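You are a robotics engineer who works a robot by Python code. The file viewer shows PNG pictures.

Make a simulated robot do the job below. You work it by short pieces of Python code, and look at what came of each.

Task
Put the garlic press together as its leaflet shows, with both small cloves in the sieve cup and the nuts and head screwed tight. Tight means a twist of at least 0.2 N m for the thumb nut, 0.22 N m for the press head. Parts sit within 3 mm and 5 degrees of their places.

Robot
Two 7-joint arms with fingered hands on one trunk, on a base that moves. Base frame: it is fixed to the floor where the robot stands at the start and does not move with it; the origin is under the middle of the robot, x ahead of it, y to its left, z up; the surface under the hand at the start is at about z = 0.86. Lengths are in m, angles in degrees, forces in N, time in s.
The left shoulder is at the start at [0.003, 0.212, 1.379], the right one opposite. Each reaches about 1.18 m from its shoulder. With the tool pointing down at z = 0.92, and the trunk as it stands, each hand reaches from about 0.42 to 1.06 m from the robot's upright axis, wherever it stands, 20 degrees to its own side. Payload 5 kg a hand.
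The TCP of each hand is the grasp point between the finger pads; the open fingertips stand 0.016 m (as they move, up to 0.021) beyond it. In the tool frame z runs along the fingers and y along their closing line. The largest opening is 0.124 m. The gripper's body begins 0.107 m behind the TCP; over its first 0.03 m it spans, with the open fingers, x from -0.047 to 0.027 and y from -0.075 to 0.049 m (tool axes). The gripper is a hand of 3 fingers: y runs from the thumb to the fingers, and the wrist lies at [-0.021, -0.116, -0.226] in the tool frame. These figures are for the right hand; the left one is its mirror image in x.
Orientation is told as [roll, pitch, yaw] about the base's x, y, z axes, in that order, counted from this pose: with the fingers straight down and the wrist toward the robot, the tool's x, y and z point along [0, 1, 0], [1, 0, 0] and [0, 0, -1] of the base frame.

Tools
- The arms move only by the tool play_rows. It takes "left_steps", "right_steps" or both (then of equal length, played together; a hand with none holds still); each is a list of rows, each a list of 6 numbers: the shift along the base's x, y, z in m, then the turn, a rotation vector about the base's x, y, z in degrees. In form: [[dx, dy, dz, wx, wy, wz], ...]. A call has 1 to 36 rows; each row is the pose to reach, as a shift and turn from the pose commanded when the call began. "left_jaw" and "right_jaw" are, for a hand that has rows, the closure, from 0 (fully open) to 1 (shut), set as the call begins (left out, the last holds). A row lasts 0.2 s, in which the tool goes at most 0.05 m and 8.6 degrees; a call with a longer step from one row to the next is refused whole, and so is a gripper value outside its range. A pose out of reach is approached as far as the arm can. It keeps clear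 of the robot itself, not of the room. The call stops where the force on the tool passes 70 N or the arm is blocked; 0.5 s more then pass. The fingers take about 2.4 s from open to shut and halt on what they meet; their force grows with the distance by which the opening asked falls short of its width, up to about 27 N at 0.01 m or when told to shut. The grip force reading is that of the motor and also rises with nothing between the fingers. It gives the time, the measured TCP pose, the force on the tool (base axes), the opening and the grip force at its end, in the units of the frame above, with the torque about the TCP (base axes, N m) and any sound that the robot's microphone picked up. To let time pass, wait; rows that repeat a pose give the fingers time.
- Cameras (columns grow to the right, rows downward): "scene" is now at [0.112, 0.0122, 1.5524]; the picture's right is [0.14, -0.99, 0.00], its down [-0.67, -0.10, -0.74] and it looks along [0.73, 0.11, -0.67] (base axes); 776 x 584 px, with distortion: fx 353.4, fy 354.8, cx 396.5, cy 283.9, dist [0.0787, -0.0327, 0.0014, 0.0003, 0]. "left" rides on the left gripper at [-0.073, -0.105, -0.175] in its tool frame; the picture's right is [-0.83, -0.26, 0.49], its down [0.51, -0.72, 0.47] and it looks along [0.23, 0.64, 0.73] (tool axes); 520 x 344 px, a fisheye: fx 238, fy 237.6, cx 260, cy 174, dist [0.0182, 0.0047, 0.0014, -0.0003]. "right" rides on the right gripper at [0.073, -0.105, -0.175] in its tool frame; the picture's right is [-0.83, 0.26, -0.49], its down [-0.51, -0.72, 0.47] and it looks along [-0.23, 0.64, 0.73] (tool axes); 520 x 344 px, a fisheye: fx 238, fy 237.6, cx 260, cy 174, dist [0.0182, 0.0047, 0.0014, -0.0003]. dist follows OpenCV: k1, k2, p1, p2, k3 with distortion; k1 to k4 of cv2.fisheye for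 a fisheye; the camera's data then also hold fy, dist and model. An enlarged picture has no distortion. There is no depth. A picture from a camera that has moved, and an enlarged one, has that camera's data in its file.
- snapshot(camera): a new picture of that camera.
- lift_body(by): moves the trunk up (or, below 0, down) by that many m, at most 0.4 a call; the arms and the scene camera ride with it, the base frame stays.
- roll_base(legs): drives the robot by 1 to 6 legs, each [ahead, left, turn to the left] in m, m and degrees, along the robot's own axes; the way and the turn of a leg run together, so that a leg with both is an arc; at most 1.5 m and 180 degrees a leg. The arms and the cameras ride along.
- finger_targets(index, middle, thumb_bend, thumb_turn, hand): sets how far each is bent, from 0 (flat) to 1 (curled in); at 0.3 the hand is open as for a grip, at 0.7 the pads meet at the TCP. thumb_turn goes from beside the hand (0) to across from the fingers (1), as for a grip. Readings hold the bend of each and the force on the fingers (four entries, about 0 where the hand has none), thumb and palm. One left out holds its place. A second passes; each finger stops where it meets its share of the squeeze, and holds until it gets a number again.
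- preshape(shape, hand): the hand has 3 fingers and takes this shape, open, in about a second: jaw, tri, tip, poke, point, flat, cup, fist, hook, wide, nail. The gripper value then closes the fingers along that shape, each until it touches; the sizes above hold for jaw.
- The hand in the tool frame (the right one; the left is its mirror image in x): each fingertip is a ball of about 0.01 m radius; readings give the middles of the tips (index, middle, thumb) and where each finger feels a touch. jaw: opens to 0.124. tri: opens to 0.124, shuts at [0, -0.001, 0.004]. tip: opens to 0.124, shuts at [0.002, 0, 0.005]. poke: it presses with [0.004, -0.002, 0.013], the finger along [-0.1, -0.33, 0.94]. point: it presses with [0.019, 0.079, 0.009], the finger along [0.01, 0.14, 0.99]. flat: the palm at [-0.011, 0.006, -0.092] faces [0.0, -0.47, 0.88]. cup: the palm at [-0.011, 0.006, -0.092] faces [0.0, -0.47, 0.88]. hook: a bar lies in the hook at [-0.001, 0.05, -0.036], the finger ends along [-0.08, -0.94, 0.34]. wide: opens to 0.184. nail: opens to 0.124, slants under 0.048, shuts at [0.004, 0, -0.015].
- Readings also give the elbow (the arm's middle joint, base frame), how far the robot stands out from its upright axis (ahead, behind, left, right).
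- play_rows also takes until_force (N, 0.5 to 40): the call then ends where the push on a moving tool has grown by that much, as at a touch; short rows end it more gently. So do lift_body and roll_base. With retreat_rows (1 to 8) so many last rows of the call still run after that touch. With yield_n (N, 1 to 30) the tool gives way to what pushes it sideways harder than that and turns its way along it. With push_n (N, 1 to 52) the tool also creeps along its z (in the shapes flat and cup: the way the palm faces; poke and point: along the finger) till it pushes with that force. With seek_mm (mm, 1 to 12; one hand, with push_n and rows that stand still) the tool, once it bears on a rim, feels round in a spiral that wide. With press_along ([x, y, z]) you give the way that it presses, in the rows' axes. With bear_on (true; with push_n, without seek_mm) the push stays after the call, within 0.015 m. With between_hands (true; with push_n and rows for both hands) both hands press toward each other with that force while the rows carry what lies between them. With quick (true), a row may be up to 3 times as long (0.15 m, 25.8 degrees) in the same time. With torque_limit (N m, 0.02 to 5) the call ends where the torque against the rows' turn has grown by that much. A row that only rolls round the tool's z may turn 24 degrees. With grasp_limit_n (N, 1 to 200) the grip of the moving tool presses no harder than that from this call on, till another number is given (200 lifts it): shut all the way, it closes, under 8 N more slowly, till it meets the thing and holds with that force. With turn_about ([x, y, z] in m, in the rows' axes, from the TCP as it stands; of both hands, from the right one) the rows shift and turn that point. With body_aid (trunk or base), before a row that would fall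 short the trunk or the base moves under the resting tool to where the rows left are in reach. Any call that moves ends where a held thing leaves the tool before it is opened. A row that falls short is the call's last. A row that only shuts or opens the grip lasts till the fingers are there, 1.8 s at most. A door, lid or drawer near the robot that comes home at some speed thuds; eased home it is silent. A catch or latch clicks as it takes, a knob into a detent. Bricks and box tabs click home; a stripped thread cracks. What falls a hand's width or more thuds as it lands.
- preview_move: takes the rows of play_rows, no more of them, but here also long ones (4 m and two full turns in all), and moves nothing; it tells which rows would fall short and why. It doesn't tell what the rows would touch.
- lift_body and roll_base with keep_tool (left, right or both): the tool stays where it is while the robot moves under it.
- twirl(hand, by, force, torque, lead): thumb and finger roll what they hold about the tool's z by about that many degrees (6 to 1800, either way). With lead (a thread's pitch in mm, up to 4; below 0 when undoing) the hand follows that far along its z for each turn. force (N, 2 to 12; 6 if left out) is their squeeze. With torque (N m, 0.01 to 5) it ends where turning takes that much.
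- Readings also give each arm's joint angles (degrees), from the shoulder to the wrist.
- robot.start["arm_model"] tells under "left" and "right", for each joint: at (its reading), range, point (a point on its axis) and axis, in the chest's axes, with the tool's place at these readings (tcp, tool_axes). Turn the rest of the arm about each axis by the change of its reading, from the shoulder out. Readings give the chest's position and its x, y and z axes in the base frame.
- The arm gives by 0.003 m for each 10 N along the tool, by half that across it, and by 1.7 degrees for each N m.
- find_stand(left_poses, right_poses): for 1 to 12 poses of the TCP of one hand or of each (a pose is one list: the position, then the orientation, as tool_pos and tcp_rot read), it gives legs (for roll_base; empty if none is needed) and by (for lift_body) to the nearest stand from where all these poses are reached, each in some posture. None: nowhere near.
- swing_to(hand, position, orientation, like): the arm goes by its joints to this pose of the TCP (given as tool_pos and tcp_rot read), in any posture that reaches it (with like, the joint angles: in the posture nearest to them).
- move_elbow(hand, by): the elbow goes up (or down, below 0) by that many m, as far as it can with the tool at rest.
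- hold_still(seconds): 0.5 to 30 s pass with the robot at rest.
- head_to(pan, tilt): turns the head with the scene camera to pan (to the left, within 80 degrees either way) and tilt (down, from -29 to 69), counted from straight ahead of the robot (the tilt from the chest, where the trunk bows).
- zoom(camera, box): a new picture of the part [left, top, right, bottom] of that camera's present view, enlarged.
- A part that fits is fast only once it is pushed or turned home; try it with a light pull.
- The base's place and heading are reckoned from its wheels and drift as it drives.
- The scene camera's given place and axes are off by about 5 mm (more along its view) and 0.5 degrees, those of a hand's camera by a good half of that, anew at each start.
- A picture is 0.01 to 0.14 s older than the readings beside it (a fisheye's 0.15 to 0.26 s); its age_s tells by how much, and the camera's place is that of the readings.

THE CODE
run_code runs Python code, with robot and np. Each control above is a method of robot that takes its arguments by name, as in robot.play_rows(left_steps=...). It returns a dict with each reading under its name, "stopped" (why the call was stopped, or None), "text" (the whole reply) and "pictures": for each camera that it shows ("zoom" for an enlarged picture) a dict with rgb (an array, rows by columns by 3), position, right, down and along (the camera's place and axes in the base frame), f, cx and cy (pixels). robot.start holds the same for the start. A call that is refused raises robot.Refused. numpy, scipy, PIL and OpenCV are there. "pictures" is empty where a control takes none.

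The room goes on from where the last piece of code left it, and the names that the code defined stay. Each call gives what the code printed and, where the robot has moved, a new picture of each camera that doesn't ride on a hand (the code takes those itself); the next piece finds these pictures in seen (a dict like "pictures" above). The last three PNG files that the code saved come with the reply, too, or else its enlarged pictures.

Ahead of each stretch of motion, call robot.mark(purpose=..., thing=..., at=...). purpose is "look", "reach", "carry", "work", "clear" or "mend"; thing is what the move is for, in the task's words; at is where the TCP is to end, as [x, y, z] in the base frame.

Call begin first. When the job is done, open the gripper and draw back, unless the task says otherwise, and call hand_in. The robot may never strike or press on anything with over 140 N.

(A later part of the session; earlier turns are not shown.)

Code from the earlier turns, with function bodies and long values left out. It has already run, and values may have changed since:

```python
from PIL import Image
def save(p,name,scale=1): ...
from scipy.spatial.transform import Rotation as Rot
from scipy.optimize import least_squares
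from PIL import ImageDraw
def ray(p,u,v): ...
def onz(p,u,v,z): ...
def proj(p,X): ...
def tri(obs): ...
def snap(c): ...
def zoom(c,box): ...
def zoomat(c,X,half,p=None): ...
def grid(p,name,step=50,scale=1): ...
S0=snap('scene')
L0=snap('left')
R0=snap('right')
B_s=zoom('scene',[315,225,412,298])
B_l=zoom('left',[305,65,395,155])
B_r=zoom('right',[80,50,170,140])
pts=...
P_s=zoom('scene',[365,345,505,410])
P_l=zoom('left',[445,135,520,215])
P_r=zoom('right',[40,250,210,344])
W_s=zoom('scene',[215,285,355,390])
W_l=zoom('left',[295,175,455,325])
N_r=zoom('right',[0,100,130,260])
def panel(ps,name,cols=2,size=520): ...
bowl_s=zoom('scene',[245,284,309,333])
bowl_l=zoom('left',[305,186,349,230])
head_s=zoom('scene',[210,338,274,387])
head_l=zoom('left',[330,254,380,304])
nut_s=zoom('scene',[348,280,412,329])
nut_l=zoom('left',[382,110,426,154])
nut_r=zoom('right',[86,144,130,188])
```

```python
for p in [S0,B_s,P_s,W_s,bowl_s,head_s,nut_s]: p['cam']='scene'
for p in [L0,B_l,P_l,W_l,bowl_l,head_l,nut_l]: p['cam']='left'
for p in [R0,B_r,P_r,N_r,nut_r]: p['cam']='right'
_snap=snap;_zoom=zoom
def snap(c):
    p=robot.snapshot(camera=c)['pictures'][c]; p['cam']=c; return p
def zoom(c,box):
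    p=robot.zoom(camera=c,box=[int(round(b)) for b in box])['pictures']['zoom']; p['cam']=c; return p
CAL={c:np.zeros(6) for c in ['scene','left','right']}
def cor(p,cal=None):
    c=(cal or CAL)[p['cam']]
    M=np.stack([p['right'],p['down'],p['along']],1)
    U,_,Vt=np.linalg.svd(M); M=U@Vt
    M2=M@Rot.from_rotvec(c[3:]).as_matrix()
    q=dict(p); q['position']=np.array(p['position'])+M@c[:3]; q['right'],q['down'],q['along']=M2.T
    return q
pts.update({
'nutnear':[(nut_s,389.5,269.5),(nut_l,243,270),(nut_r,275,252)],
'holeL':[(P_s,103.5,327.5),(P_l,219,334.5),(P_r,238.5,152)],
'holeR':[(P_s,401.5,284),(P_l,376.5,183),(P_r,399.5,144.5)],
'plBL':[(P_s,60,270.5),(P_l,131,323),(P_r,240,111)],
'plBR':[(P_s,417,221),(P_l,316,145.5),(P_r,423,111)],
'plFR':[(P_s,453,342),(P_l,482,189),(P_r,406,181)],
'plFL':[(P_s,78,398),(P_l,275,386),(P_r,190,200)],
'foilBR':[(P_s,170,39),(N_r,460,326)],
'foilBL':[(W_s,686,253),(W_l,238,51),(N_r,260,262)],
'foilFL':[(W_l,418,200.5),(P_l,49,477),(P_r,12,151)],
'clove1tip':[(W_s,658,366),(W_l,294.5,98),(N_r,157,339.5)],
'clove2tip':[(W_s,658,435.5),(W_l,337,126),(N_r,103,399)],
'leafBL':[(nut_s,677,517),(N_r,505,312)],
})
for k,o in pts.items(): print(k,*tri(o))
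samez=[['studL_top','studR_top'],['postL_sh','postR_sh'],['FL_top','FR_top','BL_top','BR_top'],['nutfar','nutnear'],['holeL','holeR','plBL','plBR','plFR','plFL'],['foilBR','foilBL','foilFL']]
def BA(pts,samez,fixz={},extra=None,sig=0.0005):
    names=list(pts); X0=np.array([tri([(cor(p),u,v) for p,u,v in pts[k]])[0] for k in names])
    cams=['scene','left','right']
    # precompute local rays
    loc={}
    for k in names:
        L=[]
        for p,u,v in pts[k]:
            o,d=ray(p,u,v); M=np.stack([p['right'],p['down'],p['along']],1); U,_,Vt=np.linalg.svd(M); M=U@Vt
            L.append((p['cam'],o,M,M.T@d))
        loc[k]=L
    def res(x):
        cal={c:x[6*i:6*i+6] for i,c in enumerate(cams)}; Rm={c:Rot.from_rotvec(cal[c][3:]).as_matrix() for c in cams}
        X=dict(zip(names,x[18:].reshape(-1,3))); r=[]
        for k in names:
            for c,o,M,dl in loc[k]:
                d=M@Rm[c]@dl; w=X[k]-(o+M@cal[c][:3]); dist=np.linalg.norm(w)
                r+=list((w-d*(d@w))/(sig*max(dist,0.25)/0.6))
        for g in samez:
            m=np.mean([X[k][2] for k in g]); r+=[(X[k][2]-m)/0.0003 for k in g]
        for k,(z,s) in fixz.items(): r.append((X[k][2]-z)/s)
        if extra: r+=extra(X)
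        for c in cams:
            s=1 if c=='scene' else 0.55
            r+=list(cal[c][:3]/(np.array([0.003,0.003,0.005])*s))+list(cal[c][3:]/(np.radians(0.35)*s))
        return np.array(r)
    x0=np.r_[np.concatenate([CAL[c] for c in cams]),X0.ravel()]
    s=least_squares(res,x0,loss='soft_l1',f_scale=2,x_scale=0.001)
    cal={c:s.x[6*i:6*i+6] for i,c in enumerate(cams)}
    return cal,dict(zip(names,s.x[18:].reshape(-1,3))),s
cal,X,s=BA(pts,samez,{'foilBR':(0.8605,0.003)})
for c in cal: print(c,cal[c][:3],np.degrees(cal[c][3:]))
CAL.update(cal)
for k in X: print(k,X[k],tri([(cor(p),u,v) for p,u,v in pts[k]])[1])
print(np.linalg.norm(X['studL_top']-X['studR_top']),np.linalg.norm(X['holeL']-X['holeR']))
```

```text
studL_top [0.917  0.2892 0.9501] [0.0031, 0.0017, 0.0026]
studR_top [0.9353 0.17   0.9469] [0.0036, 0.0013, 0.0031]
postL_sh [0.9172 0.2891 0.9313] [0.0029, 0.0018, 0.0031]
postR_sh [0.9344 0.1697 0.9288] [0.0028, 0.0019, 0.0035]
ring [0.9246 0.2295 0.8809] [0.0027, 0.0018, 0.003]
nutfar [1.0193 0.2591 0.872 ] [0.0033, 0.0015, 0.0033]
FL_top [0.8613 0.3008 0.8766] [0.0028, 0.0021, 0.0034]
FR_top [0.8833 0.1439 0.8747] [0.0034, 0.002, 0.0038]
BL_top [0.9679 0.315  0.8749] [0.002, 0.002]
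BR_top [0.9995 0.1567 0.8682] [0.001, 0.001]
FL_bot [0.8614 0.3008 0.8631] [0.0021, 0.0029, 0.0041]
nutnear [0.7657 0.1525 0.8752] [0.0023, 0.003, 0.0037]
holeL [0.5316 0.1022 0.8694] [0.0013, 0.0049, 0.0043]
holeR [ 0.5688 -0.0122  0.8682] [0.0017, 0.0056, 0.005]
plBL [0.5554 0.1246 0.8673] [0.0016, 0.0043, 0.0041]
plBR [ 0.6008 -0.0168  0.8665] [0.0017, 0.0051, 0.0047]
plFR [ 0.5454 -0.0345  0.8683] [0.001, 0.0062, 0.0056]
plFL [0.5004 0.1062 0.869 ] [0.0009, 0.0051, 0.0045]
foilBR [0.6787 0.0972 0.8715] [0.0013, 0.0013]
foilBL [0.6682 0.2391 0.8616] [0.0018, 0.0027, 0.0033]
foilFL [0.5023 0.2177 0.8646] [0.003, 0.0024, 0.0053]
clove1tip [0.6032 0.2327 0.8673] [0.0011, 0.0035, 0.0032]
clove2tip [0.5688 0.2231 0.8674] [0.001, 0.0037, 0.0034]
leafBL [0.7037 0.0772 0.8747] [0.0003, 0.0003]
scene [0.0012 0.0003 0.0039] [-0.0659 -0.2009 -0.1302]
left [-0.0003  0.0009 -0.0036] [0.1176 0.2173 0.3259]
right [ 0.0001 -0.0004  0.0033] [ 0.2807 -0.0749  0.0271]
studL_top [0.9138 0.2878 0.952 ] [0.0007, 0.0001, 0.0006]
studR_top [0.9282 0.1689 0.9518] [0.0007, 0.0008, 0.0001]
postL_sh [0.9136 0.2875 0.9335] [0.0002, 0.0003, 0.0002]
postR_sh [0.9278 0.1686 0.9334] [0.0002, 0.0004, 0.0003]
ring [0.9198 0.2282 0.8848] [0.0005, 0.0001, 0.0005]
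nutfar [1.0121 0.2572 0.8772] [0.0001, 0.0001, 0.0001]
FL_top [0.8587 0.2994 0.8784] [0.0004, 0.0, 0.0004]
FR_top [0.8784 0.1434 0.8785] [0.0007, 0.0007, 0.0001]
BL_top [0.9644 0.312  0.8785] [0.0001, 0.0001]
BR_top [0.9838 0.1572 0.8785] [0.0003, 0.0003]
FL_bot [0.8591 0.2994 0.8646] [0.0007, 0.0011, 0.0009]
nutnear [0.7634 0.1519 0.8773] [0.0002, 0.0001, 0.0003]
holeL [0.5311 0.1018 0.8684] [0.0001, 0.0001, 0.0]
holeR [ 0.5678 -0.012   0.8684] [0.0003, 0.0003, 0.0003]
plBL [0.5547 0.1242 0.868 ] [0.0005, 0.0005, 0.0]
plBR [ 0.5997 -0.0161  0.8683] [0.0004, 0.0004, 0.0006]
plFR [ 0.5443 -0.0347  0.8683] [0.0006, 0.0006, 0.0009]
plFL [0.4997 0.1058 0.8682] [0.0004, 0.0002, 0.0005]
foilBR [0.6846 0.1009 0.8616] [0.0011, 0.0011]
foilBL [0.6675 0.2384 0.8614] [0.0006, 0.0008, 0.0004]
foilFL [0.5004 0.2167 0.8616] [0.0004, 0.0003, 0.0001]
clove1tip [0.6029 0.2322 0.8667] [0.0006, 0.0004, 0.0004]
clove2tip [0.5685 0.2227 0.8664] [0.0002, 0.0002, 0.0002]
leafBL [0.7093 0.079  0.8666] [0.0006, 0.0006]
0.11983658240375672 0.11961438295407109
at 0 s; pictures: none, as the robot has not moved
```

```python
def fitcirc(obs,z0,fixz=None,fixr=None):
    # obs: list of (p,[(u,v),...])
    R=[ray(cor(p),u,v) for p,l in obs for u,v in l]
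    O=np.array([r[0] for r in R]);D=np.array([r[1] for r in R])
    def P(z): return O+D*((z-O[:,2])/D[:,2])[:,None]
    c=P(z0).mean(0)
    def res(x):
        z=fixz if fixz is not None else x[2]; r=fixr if fixr is not None else x[3]
        return np.r_[np.linalg.norm(P(z)[:,:2]-x[:2],axis=1)-r,1e-6*(x[2]-z0),1e-6*(x[3]-0.02)]
    s=least_squares(res,[c[0],c[1],z0,0.02],x_scale=0.001)
    x=s.x.copy()
    if fixz is not None: x[2]=fixz
    if fixr is not None: x[3]=fixr
    return x,float(np.std(s.fun[:-2]))
def circ(c,r,n=72):
    t=np.linspace(0,2*np.pi,n); return np.array(c)[:3]+r*np.stack([np.cos(t),np.sin(t),0*t],1)
def overlay(p,curves,scale=1,dots=True):
    im=Image.fromarray(p['rgb'].astype(np.uint8))
    if scale!=1: im=im.resize((int(im.width*scale),int(im.height*scale)),Image.LANCZOS)
    d=ImageDraw.Draw(im); q=cor(p)
    cols=[(255,0,0),(0,255,255),(255,255,0),(255,0,255),(0,255,0),(255,255,255)]
    for i,c in enumerate(curves):
        uv=(proj(q,c)+0.5)*scale-0.5
        for u,v in uv:
            if len(uv)<5: d.line([(u-4,v),(u+4,v)],fill=cols[i%6]); d.line([(u,v-4),(u,v+4)],fill=cols[i%6])
            else: d.rectangle([u-0.5,v-0.5,u+0.5,v+0.5],fill=cols[i%6])
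    return {'rgb':np.array(im)}
bowlrim=fitcirc([(bowl_s,[(251,293),(415,175),(519,245),(350,360),(300,213),(470,328),(490,192)]),(bowl_l,[(136,245),(255,138),(351,235),(240,340),(170,170),(320,163),(170,312),(320,303)])],0.89); print('bowl rim',bowlrim)
bowlbot=fitcirc([(bowl_s,[(322,408),(350,427),(395,434),(450,421),(495,393),(514,365)])],0.8615,fixz=0.8615); print('bowl bot',bowlbot)
headtop=fitcirc([(head_s,[(222,322),(245,255),(290,208),(520,175),(550,225),(330,411),(260,394),(450,378),(520,310)]),(head_l,[(112,200),(140,125),(220,96),(383,260),(270,373),(190,347),(350,340),(355,175)])],0.89); print('head top',headtop)
headbot=fitcirc([(head_s,[(280,455),(320,487),(385,497),(470,473),(545,420),(585,350)])],0.8615,fixz=0.8615); print('head bot',headbot)
barrel=fitcirc([(P_s,[(189,266),(254,209),(323,270),(258,324),(208,226),(303,227),(208,306),(304,309)]),(P_l,[(249,228),(310,193),(416,245),(350,279),(375,203),(285,266)]),(P_r,[(277,173),(338,115),(361,135),(297,190)])],0.9); print('barrel',barrel)
barrel_in=fitcirc([(P_s,[(196,266),(254,215),(316,269),(257,316)]),(P_l,[(257,229),(312,198),(407,243),(348,273)])],0.9); print('barrel in',barrel_in)
cup=fitcirc([(P_s,[(567,305),(628,253),(704,320),(645,371),(585,268),(680,272),(590,352),(688,357)]),(P_r,[(447,207),(481,160),(500,183),(464,228)])],0.89); print('cup',cup)
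cupin=fitcirc([(P_s,[(580,305),(630,264),(692,318),(643,360)])],0.89,fixz=cup[0][2]); print('cup in',cupin)
cupbot=fitcirc([(P_s,[(575,370),(600,395),(630,402),(660,395),(680,375)])],0.8615,fixz=0.8615); print('cup bot',cupbot)
nut=fitcirc([(nut_s,[(330,272),(393,229),(449,268),(385,314)]),(nut_r,[(190,253),(275,197),(358,253),(275,311)])],0.877); print('nut',nut)
print('nut hole',fitcirc([(nut_s,[(369,270),(390,254),(410,270),(389,285)]),(nut_r,[(246,252),(275,232),(304,252),(275,273)])],0.877))
print('ring o',fitcirc([(B_s,[(320,293),(395,247),(467,288),(392,333)]),(B_r,[(256,284),(300,258),(377,308),(335,333)])],0.884))
print('ring i',fitcirc([(B_s,[(331,293),(395,251),(457,288),(392,326)]),(B_r,[(265,285),(302,264),(368,307),(333,327)])],0.884))
print('hole',fitcirc([(P_s,[(90,328),(103,316),(117,327),(104,339)])],0.8683,fixz=0.8683))
print('handle', tri([(cor(head_s),320,122),(cor(head_l),208,206)]), tri([(cor(head_s),382,268),(cor(head_l),244,236)]))
```

```text
bowl rim (array([0.6982, 0.4069, 0.8919, 0.0277]), 0.00041997932926996336)
bowl bot (array([0.6993, 0.4083, 0.8615, 0.0224]), 9.73862983703414e-05)
head top (array([0.531 , 0.4178, 0.889 , 0.029 ]), 0.0005659980126927151)
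head bot (array([0.5311, 0.4188, 0.8615, 0.0296]), 0.0001897219270984537)
barrel (array([0.5495, 0.0445, 0.8965, 0.026 ]), 0.00031467313046340013)
barrel in (array([0.5494, 0.0448, 0.8971, 0.0229]), 0.00020412208367246)
cup (array([ 0.5532, -0.1   ,  0.8921,  0.0257]), 0.0005719430474442536)
cup in (array([ 0.5533, -0.1004,  0.8921,  0.021 ]), 5.137984042867744e-05)
cup bot (array([ 0.5551, -0.1005,  0.8615,  0.0224]), 0.0003343112254450805)
nut (array([0.7639, 0.1521, 0.8761, 0.0133]), 0.00017952857110421763)
nut hole (array([0.7636, 0.152 , 0.8768, 0.0047]), 0.00016514019599441317)
ring o (array([0.9241, 0.2302, 0.8813, 0.0271]), 0.0011352638101583099)
ring i (array([0.9226, 0.2294, 0.8831, 0.0231]), 0.0007657905315068623)
hole (array([0.5313, 0.102 , 0.8683, 0.0052]), 8.070076160674773e-05)
handle (array([0.5312, 0.417 , 0.9351]), [0.0002, 0.0002]) (array([0.5291, 0.417 , 0.894 ]), [0.0003, 0.0003])
at 0 s; pictures: none, as the robot has not moved
```

```python
S=cor(S0);L=cor(L0);R=cor(R0)
print('leaf TL',tri([(S,404,202),(L,380,17),(R,194,30)]))
print('leaf BL',tri([(S,404.5,323),(L,439,133),(R,124,212)]))
print('leaf BR',onz(S,569,320,0.862))
print('floor-wall',onz(S,245,535,0),onz(S,215,580,0), onz(S,232,530,0))
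print('table corners',onz(S,190,409,0.8615),onz(S,272,240,0.8615),onz(S,776,428,0.8615))
print('backsplash foot',onz(cor(B_s),10,138,0.8615),onz(cor(B_s),700,148,0.8615))
print('backsplash top',tri([(S,266.5,231),(R,63,22)]))
big=zoom('scene',[625,325,689,374]); small=zoom('scene',[296,332,360,381]); small_l=zoom('left',[398,192,442,236])
panel([big,small,small_l],'a.png')
print('wall corner', ray(S,153,0),ray(S,245,228))
```

```text
leaf TL (array([0.8588, 0.1046, 1.1248]), [0.0012, 0.0011, 0.0005])
leaf BL (array([0.7116, 0.08  , 0.8665]), [0.0007, 0.0017, 0.0014])
leaf BR [ 0.7887 -0.3337  0.862 ]
floor-wall [0.3982 0.6041 0.    ] [0.2697 0.645  0.    ] [0.4061 0.6575 0.    ]
table corners [0.4256 0.4841 0.8615] [1.0114 0.5602 0.8615] [ 0.561  -0.6635  0.8615]
backsplash foot [1.0217 0.4135 0.8615] [1.0562 0.1311 0.8615]
backsplash top (array([1.0232, 0.5772, 0.8877]), [0.0005, 0.0005])
wall corner (array([0.1149, 0.0114, 1.5495]), array([ 0.8052,  0.5882, -0.0755])) (array([0.1149, 0.0114, 1.5495]), array([ 0.7039,  0.4942, -0.5102]))
at 0 s; pictures: a.png
```

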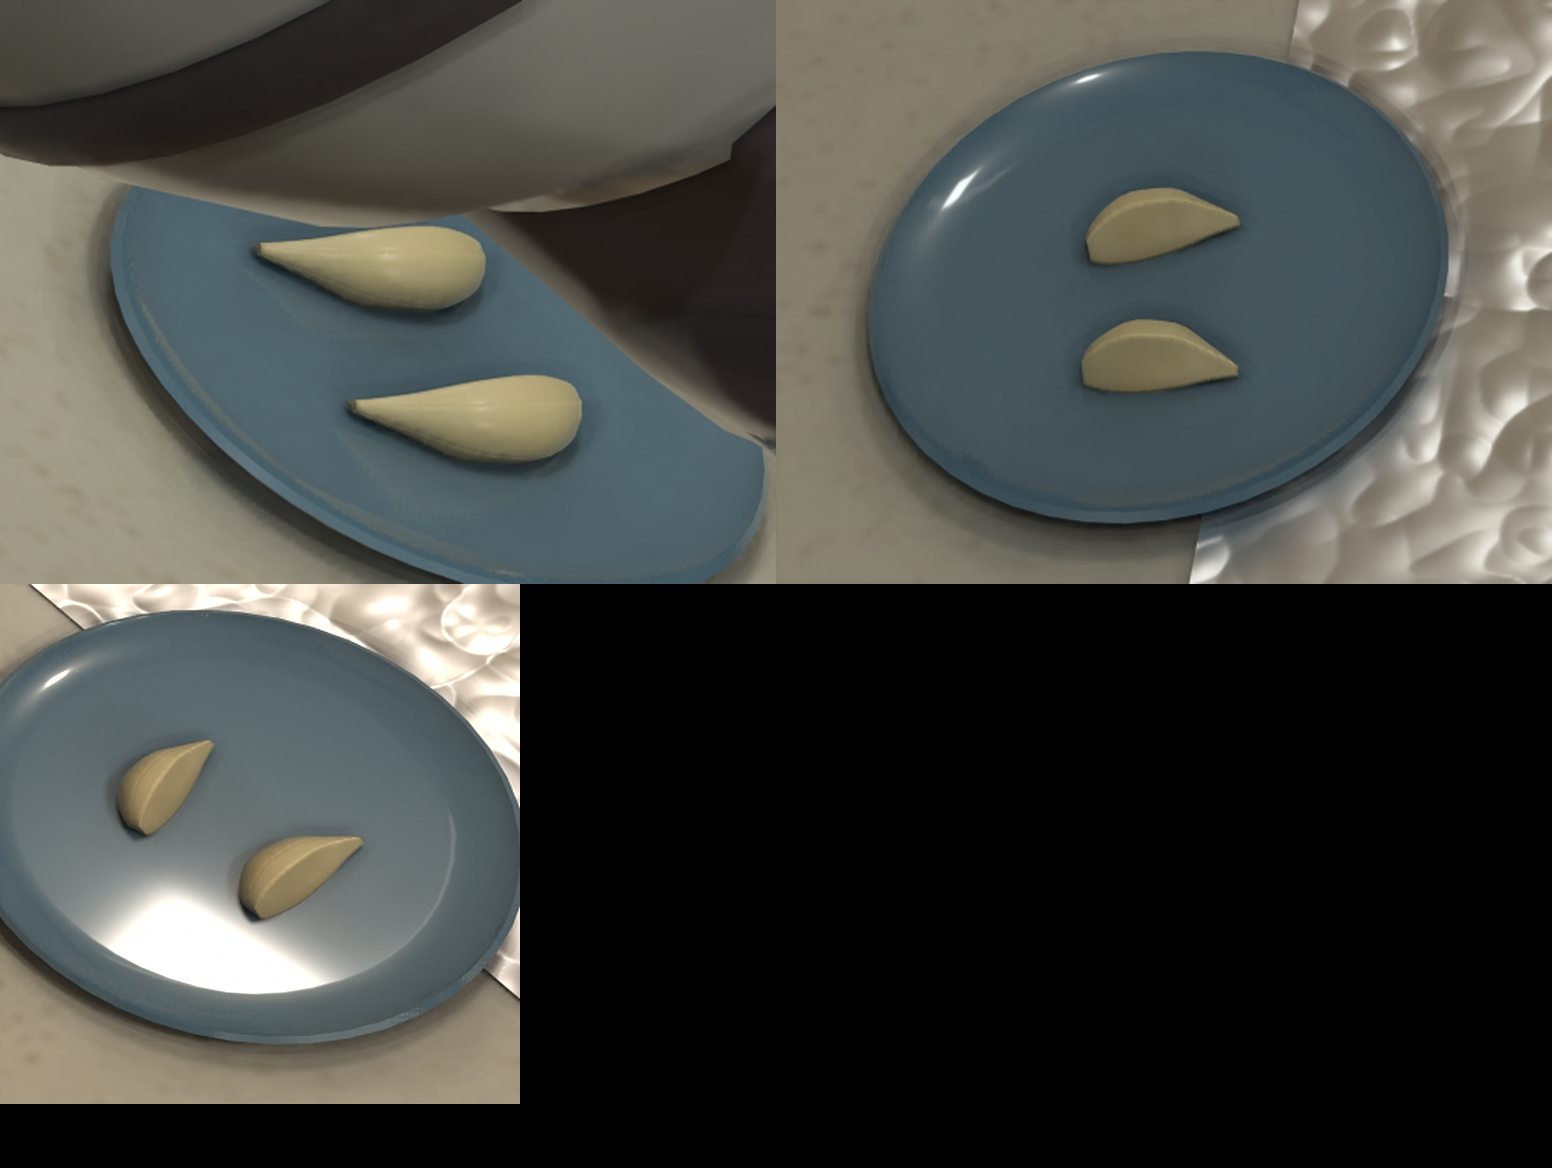

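```python
print('big',np.linalg.norm(onz(cor(big),252,250,0.872)-onz(cor(big),486,262,0.872)),np.linalg.norm(onz(cor(big),346,406,0.872)-onz(cor(big),582,408,0.872)))
print('small',np.linalg.norm(onz(cor(small),310,250,0.868)-onz(cor(small),464,220,0.868)),np.linalg.norm(onz(cor(small),305,375,0.868)-onz(cor(small),462,371,0.868)))
w=zoom('scene',[0,330,330,584]); 
g=dict(w); g['rgb']=np.clip(255*(w['rgb']/255.)**0.55,0,255); save(g,'a.png')
g=dict(S0); g['rgb']=np.clip(255*(S0['rgb']/255.)**0.6,0,255); save(g,'b.png',1.6)
w2=zoom('left',[180,230,400,344]); g=dict(w2); g['rgb']=np.clip(255*(w2['rgb']/255.)**0.6,0,255); save(g,'c.png')
```

```text
big 0.04440353924361614 0.04454159465629159
small 0.030143314112013306 0.02988519680086868
at 0 s; pictures: a.png, b.png, c.png
```

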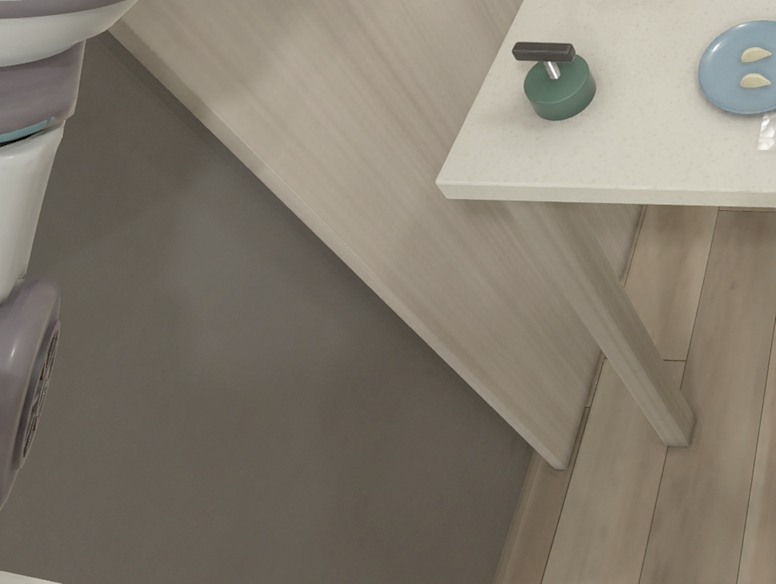

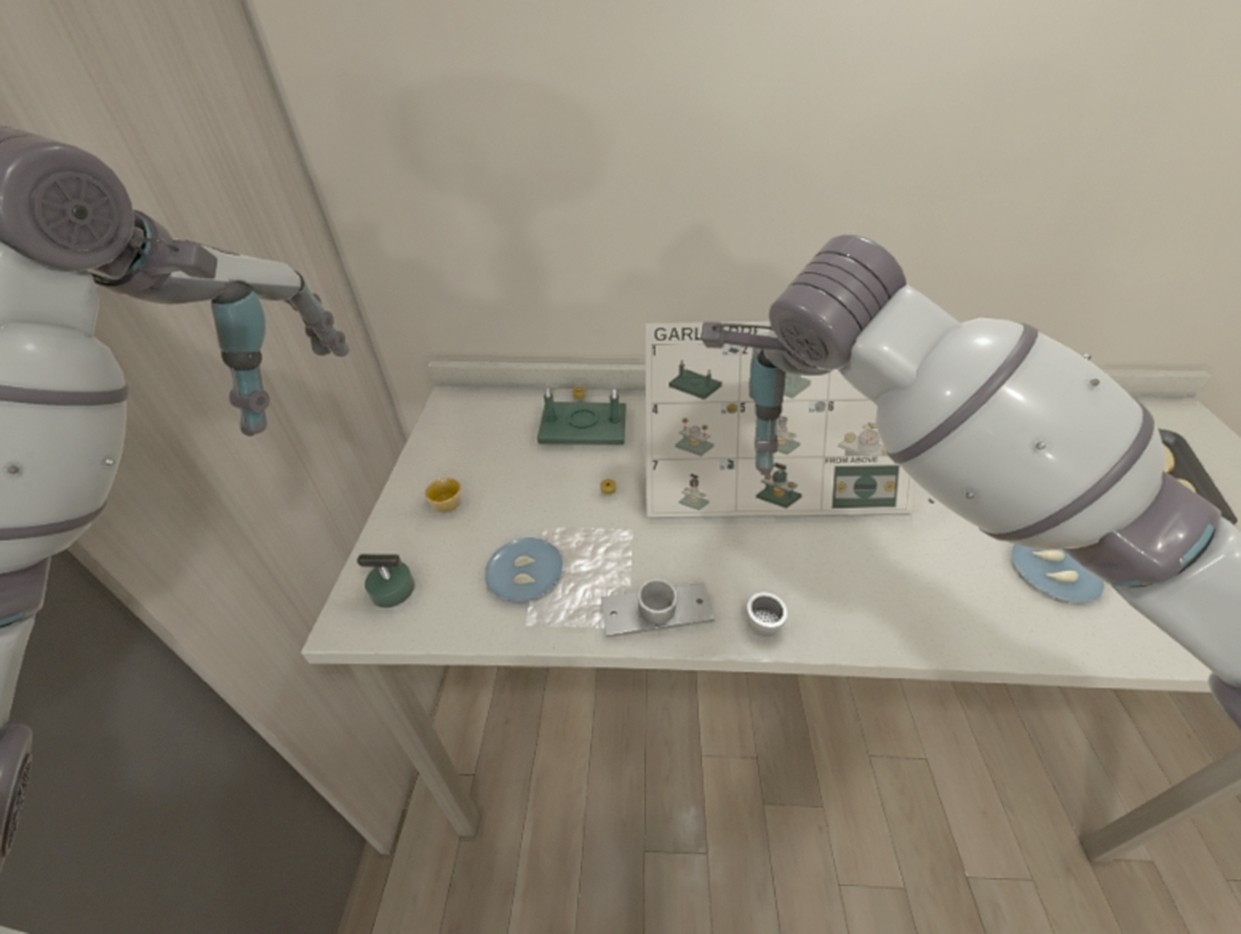

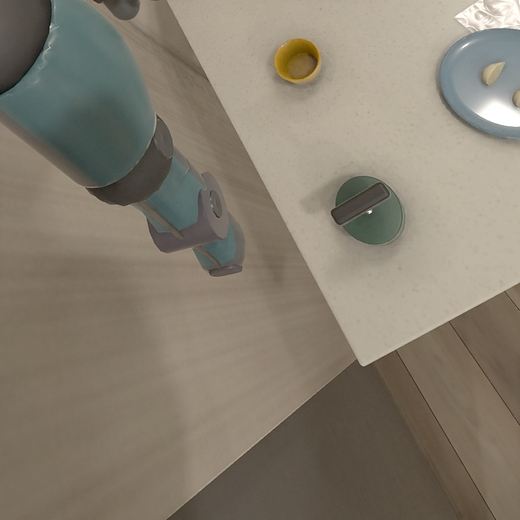

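```python
R0M=np.array([[0,1,0],[1,0,0],[0,0,-1.]]).T
ST=dict(robot.start)
def upd(r):
    for k,v in r.items():
        if k not in('pictures',): ST[k]=v
    return r
def pos(h='left'): return np.array(ST[h+'_tool_pos'],float)
def rot(h='left'): return Rot.from_euler('xyz',ST[h+'_tcp_rot'],degrees=True)
def toolM(h='left'): return rot(h).as_matrix()@R0M
def tips(h='left'): return pos(h)+np.array(ST[h+'_fingertips'])@toolM(h).T
def show(r=None,h='left'):
    if r is not None: print('stopped:',r.get('stopped'))
    print('t',ST['time'],'pos',ST[h+'_tool_pos'],'rot',ST[h+'_tcp_rot'],'F',ST[h+'_contact_force'],'M',ST[h+'_moment'],'w',ST[h+'_grip_width'],'gf',ST[h+'_grasp_force'])
    print('  elbow',ST[h+'_elbow'],'ff',ST[h+'_finger forces'],'tips',ST[h+'_fingertips'],'chest',ST['chest position'])
    if r is not None:
        known=('time','left_','right_','trunk','robot x','stands','chest','head pan')
        ex=[l for l in r['text'].splitlines() if not l.startswith(known)]
        if ex: print('  ',ex)
def dense(P,blend=0.05):
    P=[np.array(p,float) for p in P]; out=[P[0]]
    for i in range(1,len(P)-1):
        a,b,c=P[i-1],P[i],P[i+1]; la,lc=np.linalg.norm(a-b),np.linalg.norm(c-b)
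        ra=min(blend,la*0.5); rc=min(blend,lc*0.5)
        s=b+(a-b)*ra/max(la,1e-9); e=b+(c-b)*rc/max(lc,1e-9)
        for t in np.linspace(0,1,15): out.append((1-t)**2*s+2*t*(1-t)*b+t*t*e)
    out.append(P[-1]); return np.array(out)
def mkrows(h,wps,rpy=None,n=None,vmax=0.042,wmax=7.5,blend=0.05,rspan=(0,1),nmin=2):
    p0=pos(h); D=dense([p0]+list(wps),blend); s=np.r_[0,np.cumsum(np.linalg.norm(np.diff(D,axis=0),axis=1))]
    rv=np.zeros(3) if rpy is None else (Rot.from_euler('xyz',rpy,degrees=True)*rot(h).inv()).as_rotvec(degrees=True)
    def build(n):
        t=(np.arange(n)+0.5)/n; v=np.minimum(1,np.minimum(t,1-t)/0.3+0.12); u=np.cumsum(v)/v.sum()
        Q=np.stack([np.interp(u*s[-1],s,D[:,i]) for i in range(3)],1)-p0 if s[-1]>1e-9 else np.zeros((n,3))
        w=np.clip((u-rspan[0])/(rspan[1]-rspan[0]),0,1)
        return np.c_[Q,np.outer(w,rv)]
    if n is not None: return build(n)
    for n in range(nmin,37):
        A=build(n); d=np.diff(np.r_[np.zeros((1,6)),A],axis=0)
        if np.linalg.norm(d[:,:3],axis=1).max()<=vmax and np.linalg.norm(d[:,3:],axis=1).max()<=wmax: return A
    return A
def go(wps,rpy=None,jaw=None,h='left',mk={},**kw):
    A=mkrows(h,wps,rpy,**mk); a={h+'_steps':A.tolist()}
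    if jaw is not None: a[h+'_jaw']=jaw
    r=upd(robot.play_rows(**a,**kw)); show(r,h); return r
def rows(A,jaw=None,h='left',**kw):
    a={h+'_steps':[list(map(float,x))+[0.]*(6-len(x)) for x in A]}
    if jaw is not None: a[h+'_jaw']=jaw
    r=upd(robot.play_rows(**a,**kw)); show(r,h); return r
BOWL=np.array([0.6987,0.4075])
tgt=[BOWL[0],BOWL[1]-0.003,0.935]
A=mkrows('left',[[BOWL[0]-0.01,BOWL[1],1.02],tgt],[0,0,0])
Bq=mkrows('right',[[0.52,-0.40,1.09]],[0,0,0])
n=max(len(A),len(Bq)); A=mkrows('left',[[BOWL[0]-0.01,BOWL[1],1.02],tgt],[0,0,0],n=n); Bq=mkrows('right',[[0.52,-0.40,1.09]],[0,0,0],n=n)
print(n, robot.preview_move(left_steps=A.tolist(),right_steps=Bq.tolist())['text'])
for P,yw in [([1.012,0.257,0.874],0),([0.553,-0.1,0.89],-11),([0.928,0.169,0.96],-25),([0.531,0.418,0.88],0),([0.55,0.045,0.885],0)]:
    print(P,robot.preview_move(left_steps=[list(np.array(P)-pos())+[0,0,yw]])['text'])
```

```text
12 every row is in reach
left fingertips at the last pose, as now bent (base frame): [[0.771, 0.396, 0.931], [0.771, 0.421, 0.93], [0.628, 0.405, 0.933]]
right fingertips at the last pose, as now bent (base frame): [[0.591, -0.392, 1.086], [0.592, -0.417, 1.085], [0.448, -0.401, 1.088]]
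[1.012, 0.257, 0.874] left hand would fall short: row 1 (row 1: the arm is stretched; short by 0.02 m and 0.0 degrees; the last pose is in reach with the trunk moved by -0.1 m; with body_aid the robot looks for a place from which the rows are in reach)
left fingertips at the last pose, as now bent (base frame): [[1.085, 0.248, 0.87], [1.085, 0.273, 0.869], [0.942, 0.257, 0.872]]
[0.553, -0.1, 0.89] every row is in reach
left fingertips at the last pose, as now bent (base frame): [[0.623, -0.122, 0.886], [0.627, -0.098, 0.885], [0.484, -0.086, 0.888]]
[0.928, 0.169, 0.96] every row is in reach
left fingertips at the last pose, as now bent (base frame): [[0.99, 0.131, 0.956], [1.001, 0.154, 0.955], [0.864, 0.2, 0.958]]
[0.531, 0.418, 0.88] every row is in reach
left fingertips at the last pose, as now bent (base frame): [[0.604, 0.409, 0.876], [0.604, 0.434, 0.875], [0.461, 0.418, 0.878]]
[0.55, 0.045, 0.885] every row is in reach
left fingertips at the last pose, as now bent (base frame): [[0.623, 0.036, 0.881], [0.623, 0.061, 0.88], [0.48, 0.045, 0.883]]
at 0 s; pictures: scene
```

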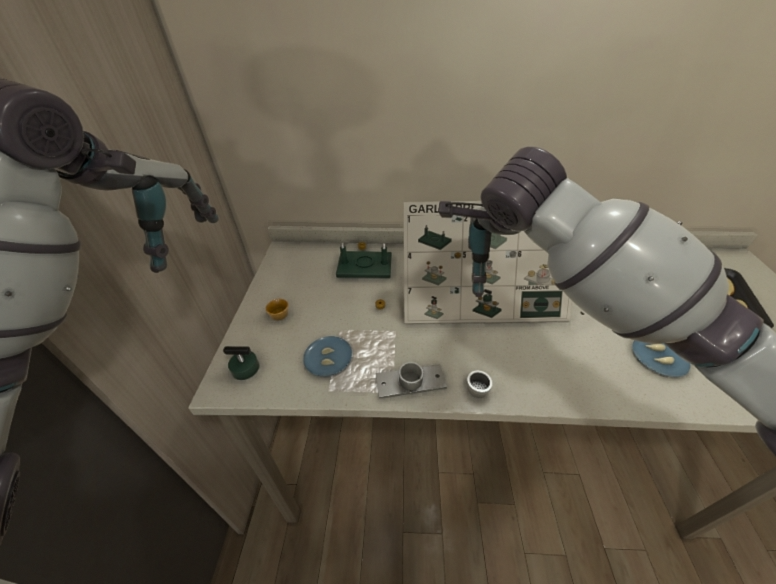

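```python
robot.mark(purpose='reach',thing='bowl',at=[BOWL[0],BOWL[1]-0.003,0.884])
r=upd(robot.play_rows(left_steps=A.tolist(),right_steps=Bq.tolist(),left_jaw=0.3)); show(r); show(None,'right')
L1=snap('left'); save(overlay(L1,[circ([*BOWL,0.8919],0.0277),circ([*BOWL,0.8615],0.0215),tips()],2),'a.png')
save(zoom('scene',[395,195,575,330]),'b.png')
z1=zoomat('left',[*BOWL,0.88],45,L1); save(overlay(z1,[circ([*BOWL,0.8919],0.0277),circ([*BOWL,0.8615],0.0215)],1.5),'c.png')
```

```text
stopped: None
t 2.9 pos [0.7005, 0.4069, 0.9355] rot [0.0, 0.0, 0.1] F [-0.3, 0.8, 0.0] M [-0.03, 0.0, 0.0] w 0.0862 gf 0.2
  elbow [0.1703, 0.4817, 1.017] ff [0.1, 0.0, 0.1, 0.0, 0.0, 0.0] tips [[-0.0092, 0.0528, 0.0054], [0.0155, 0.0524, 0.0053], [0.0007, -0.0543, 0.0026]] chest [-0.0158, 0.0004, 1.3804]
   ["left joints allow a turn about the tool's z of: [190.0, -210.0]", "right joints allow a turn about the tool's z of: [60.0, -220.0]", 'the left forearm leant on something, up to 44 N', 'hardest press of base, trunk or arm so far: 41 N']
t 2.9 pos [0.5196, -0.4008, 1.0899] rot [0.0, 0.0, 0.0] F [0.0, -0.6, 0.8] M [0.01, 0.01, -0.02] w 0.1237 gf 0.0
  elbow [0.0516, -0.6899, 1.3534] ff [0.0, 0.0, 0.0, 0.0, 0.0, 0.1] tips [[0.009, 0.071, 0.0039], [-0.0162, 0.0723, 0.0057], [0.0002, -0.0717, 0.0022]] chest [-0.0158, 0.0004, 1.3804]
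at 3 s; hardest press of base, trunk or arm so far: 41 N; pictures: scene, a.png, b.png, c.png
```

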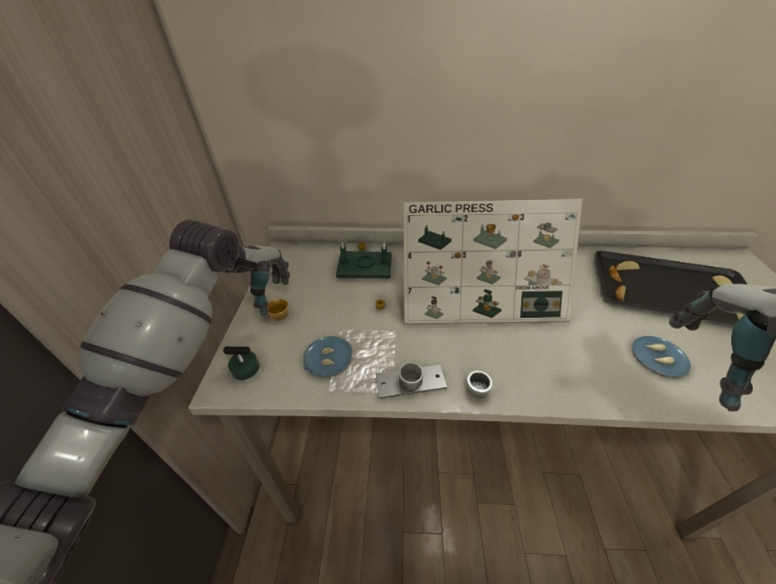

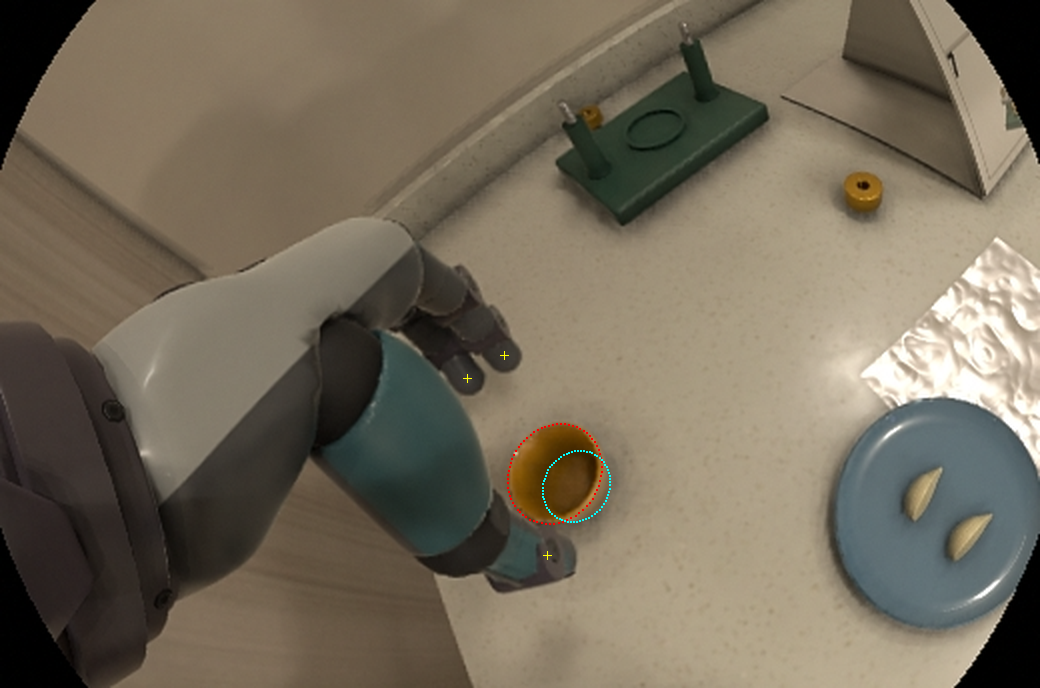

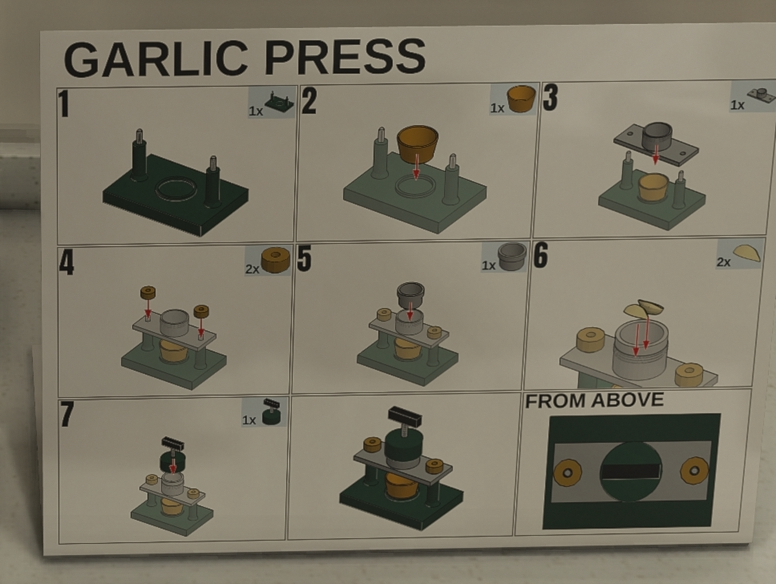

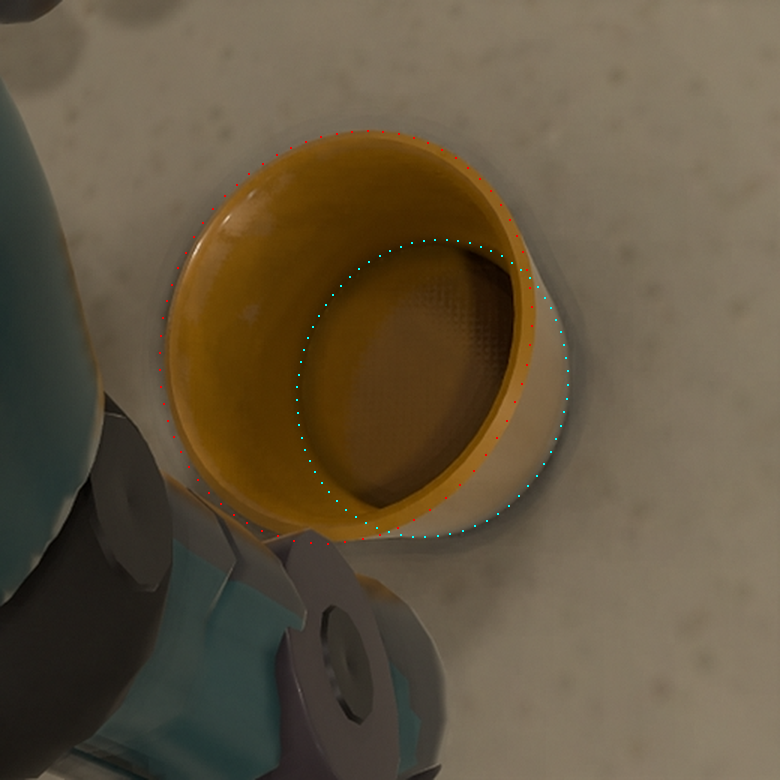

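```python
print(r['text'])
def az(p,u,v):
    o,d=ray(cor(p),u,v); return o[:2],d[:2]/np.linalg.norm(d[:2]),d
for p,u,v in [(w,107,31),(w,300,213),(w,553,468),(w,130,10),(w,566,468),(w2,167,520),(w2,357,360)]: print(az(p,u,v))
def x2(a,b):
    t=np.linalg.solve(np.c_[a[1],-b[1]],b[0]-a[0]); return a[0]+a[1]*t[0]
print(x2(az(w,300,213),az(w2,167,520)),x2(az(w,300,213),az(w2,357,360)))
print('floor pts',onz(cor(w),553,468,0),onz(cor(w),566,468,0),onz(cor(w),640,208,0))
S1=snap('scene')
g=zoom('scene',[0,200,330,448]); g['rgb']=np.clip(255*(g['rgb']/255.)**0.7,0,255); save(g,'a.png',1.5)
R1=snap('right'); save(R1,'b.png',2)
```

```text
time: 2.9
left_tool_pos: [0.7005, 0.4069, 0.9355]
left_tcp_rot: [0.0, 0.0, 0.1]
left_contact_force: [-0.3, 0.8, 0.0]
left_moment: [-0.03, 0.0, 0.0]
left_grip_width: 0.0862
left_grasp_force: 0.2
left_shape: jaw
left_bend: [0.42, 0.42, 0.43, 0.99]
left_finger forces: [0.1, 0.0, 0.1, 0.0, 0.0, 0.0]
left_fingertips: [[-0.0092, 0.0528, 0.0054], [0.0155, 0.0524, 0.0053], [0.0007, -0.0543, 0.0026]]
left_joint angles: [26.2, 34.5, -5.8, 98.1, 31.6, -76.2, 9.6]
left_elbow: [0.1703, 0.4817, 1.017]
right_tool_pos: [0.5196, -0.4008, 1.0899]
right_tcp_rot: [0.0, 0.0, 0.0]
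right_contact_force: [0.0, -0.6, 0.8]
right_moment: [0.01, 0.01, -0.02]
right_grip_width: 0.1237
right_grasp_force: 0.0
right_shape: jaw
right_bend: [0.3, 0.3, 0.3, 0.97]
right_finger forces: [0.0, 0.0, 0.0, 0.0, 0.0, 0.1]
right_fingertips: [[0.009, 0.071, 0.0039], [-0.0162, 0.0723, 0.0057], [0.0002, -0.0717, 0.0022]]
right_joint angles: [36.2, 87.1, -37.1, 129.8, 55.4, -59.4, 50.3]
right_elbow: [0.0516, -0.6899, 1.3534]
left joints allow a turn about the tool's z of: [190.0, -210.0]
right joints allow a turn about the tool's z of: [60.0, -220.0]
the left forearm leant on something, up to 44 N
trunk travel left (down, up): [-0.563, 0.0]
robot x, y, heading: [-0.0001, 0.0001, -0.0]
stands out: [0.79, 0.26, 0.565, 0.772]
chest position: [-0.0158, 0.0004, 1.3804]
chest axes: [[0.993, 0.0001, -0.1182], [-0.0001, 1.0, 0.0], [0.1182, 0.0, 0.993]]
head pan, tilt: [8.2, 42.4]
hardest press of base, trunk or arm so far: 41 N
(array([0.1149, 0.0114]), array([0.4197, 0.9077]), array([ 0.3457,  0.7477, -0.567 ]))
(array([0.1149, 0.0114]), array([0.4234, 0.906 ]), array([ 0.2874,  0.6151, -0.7342]))
(array([0.1149, 0.0114]), array([0.4148, 0.9099]), array([ 0.1672,  0.3668, -0.9152]))
(array([0.1149, 0.0114]), array([0.4427, 0.8967]), array([ 0.366 ,  0.7414, -0.5624]))
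(array([0.1149, 0.0114]), array([0.4299, 0.9029]), array([ 0.1697,  0.3563, -0.9188]))
(array([0.4658, 0.3751]), array([-0.2646,  0.9644]), array([-0.1519,  0.5536, -0.8188]))
(array([0.4658, 0.3751]), array([-0.2732,  0.962 ]), array([-0.0639,  0.2249, -0.9723]))
[0.3989 0.6192] [0.3974 0.6161]
floor pts [0.398  0.6325 0.    ] [ 0.401   0.6124 -0.    ] [0.8271 0.6642 0.    ]
at 3 s; hardest press of base, trunk or arm so far: 41 N; pictures: a.png, b.png
```

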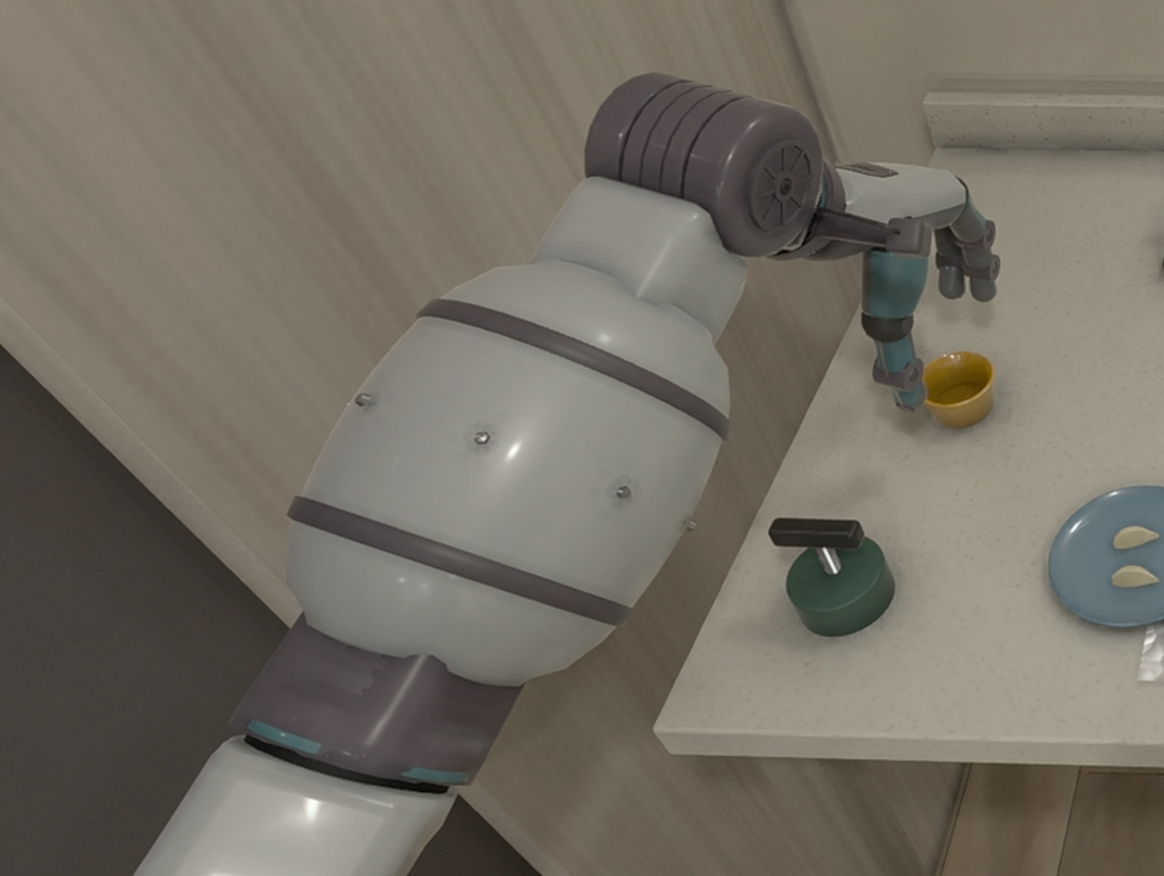

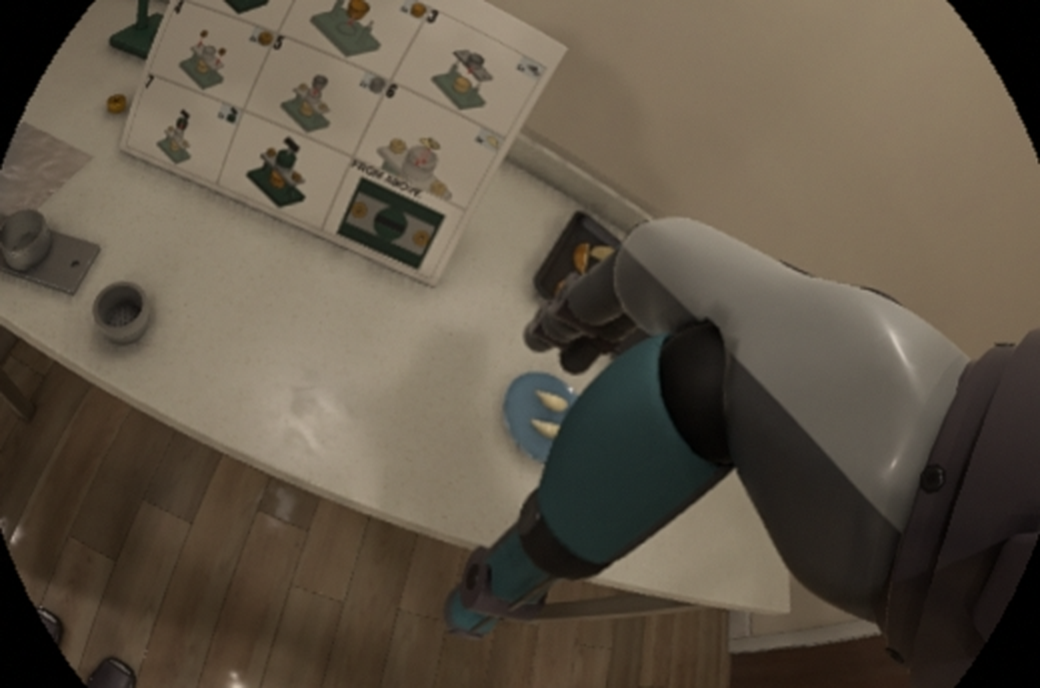

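```python
r=go([[BOWL[0],BOWL[1]-0.003,0.884]],[0,0,0],mk=dict(vmax=0.02))
r=rows([[0,0,0]],jaw=1.0,grasp_limit_n=8)
L2=snap('left'); z=zoomat('left',[*BOWL,0.88],55,L2); save(overlay(z,[circ([*BOWL,0.8919],0.0277),circ([*BOWL,0.8615],0.0215),tips()],1.5),'a.png')
```

```text
stopped: None
t 4.0 pos [0.6982, 0.4019, 0.8828] rot [0.0, 0.0, 0.1] F [0.4, 0.0, 0.4] M [0.06, 0.03, -0.03] w 0.0862 gf 0.2
  elbow [0.1572, 0.4682, 1.003] ff [0.1, 0.0, 0.0, 0.0, 0.0, 0.0] tips [[-0.0092, 0.0528, 0.0054], [0.0155, 0.0524, 0.0053], [0.0007, -0.0543, 0.0026]] chest [-0.0156, 0.0005, 1.3804]
   ["left joints allow a turn about the tool's z of: [180.0, -210.0]", 'hardest press of base, trunk or arm so far: 41 N']
stopped: None
t 6.2 pos [0.6981, 0.4019, 0.8827] rot [0.0, 0.0, 0.1] F [0.2, 0.2, 0.0] M [-0.05, -0.01, -0.01] w 0.0451 gf 7.9
  elbow [0.1572, 0.4682, 1.003] ff [1.6, 0.6, 0.0, 0.0, 2.3, 0.0] tips [[-0.0078, 0.0281, 0.0047], [0.0161, 0.0304, 0.0043], [0.0001, -0.037, 0.0025]] chest [-0.0156, 0.0004, 1.3804]
   ["left joints allow a turn about the tool's z of: [180.0, -210.0]", 'hardest press of base, trunk or arm so far: 41 N']
at 6 s; hardest press of base, trunk or arm so far: 41 N; pictures: scene, a.png
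```

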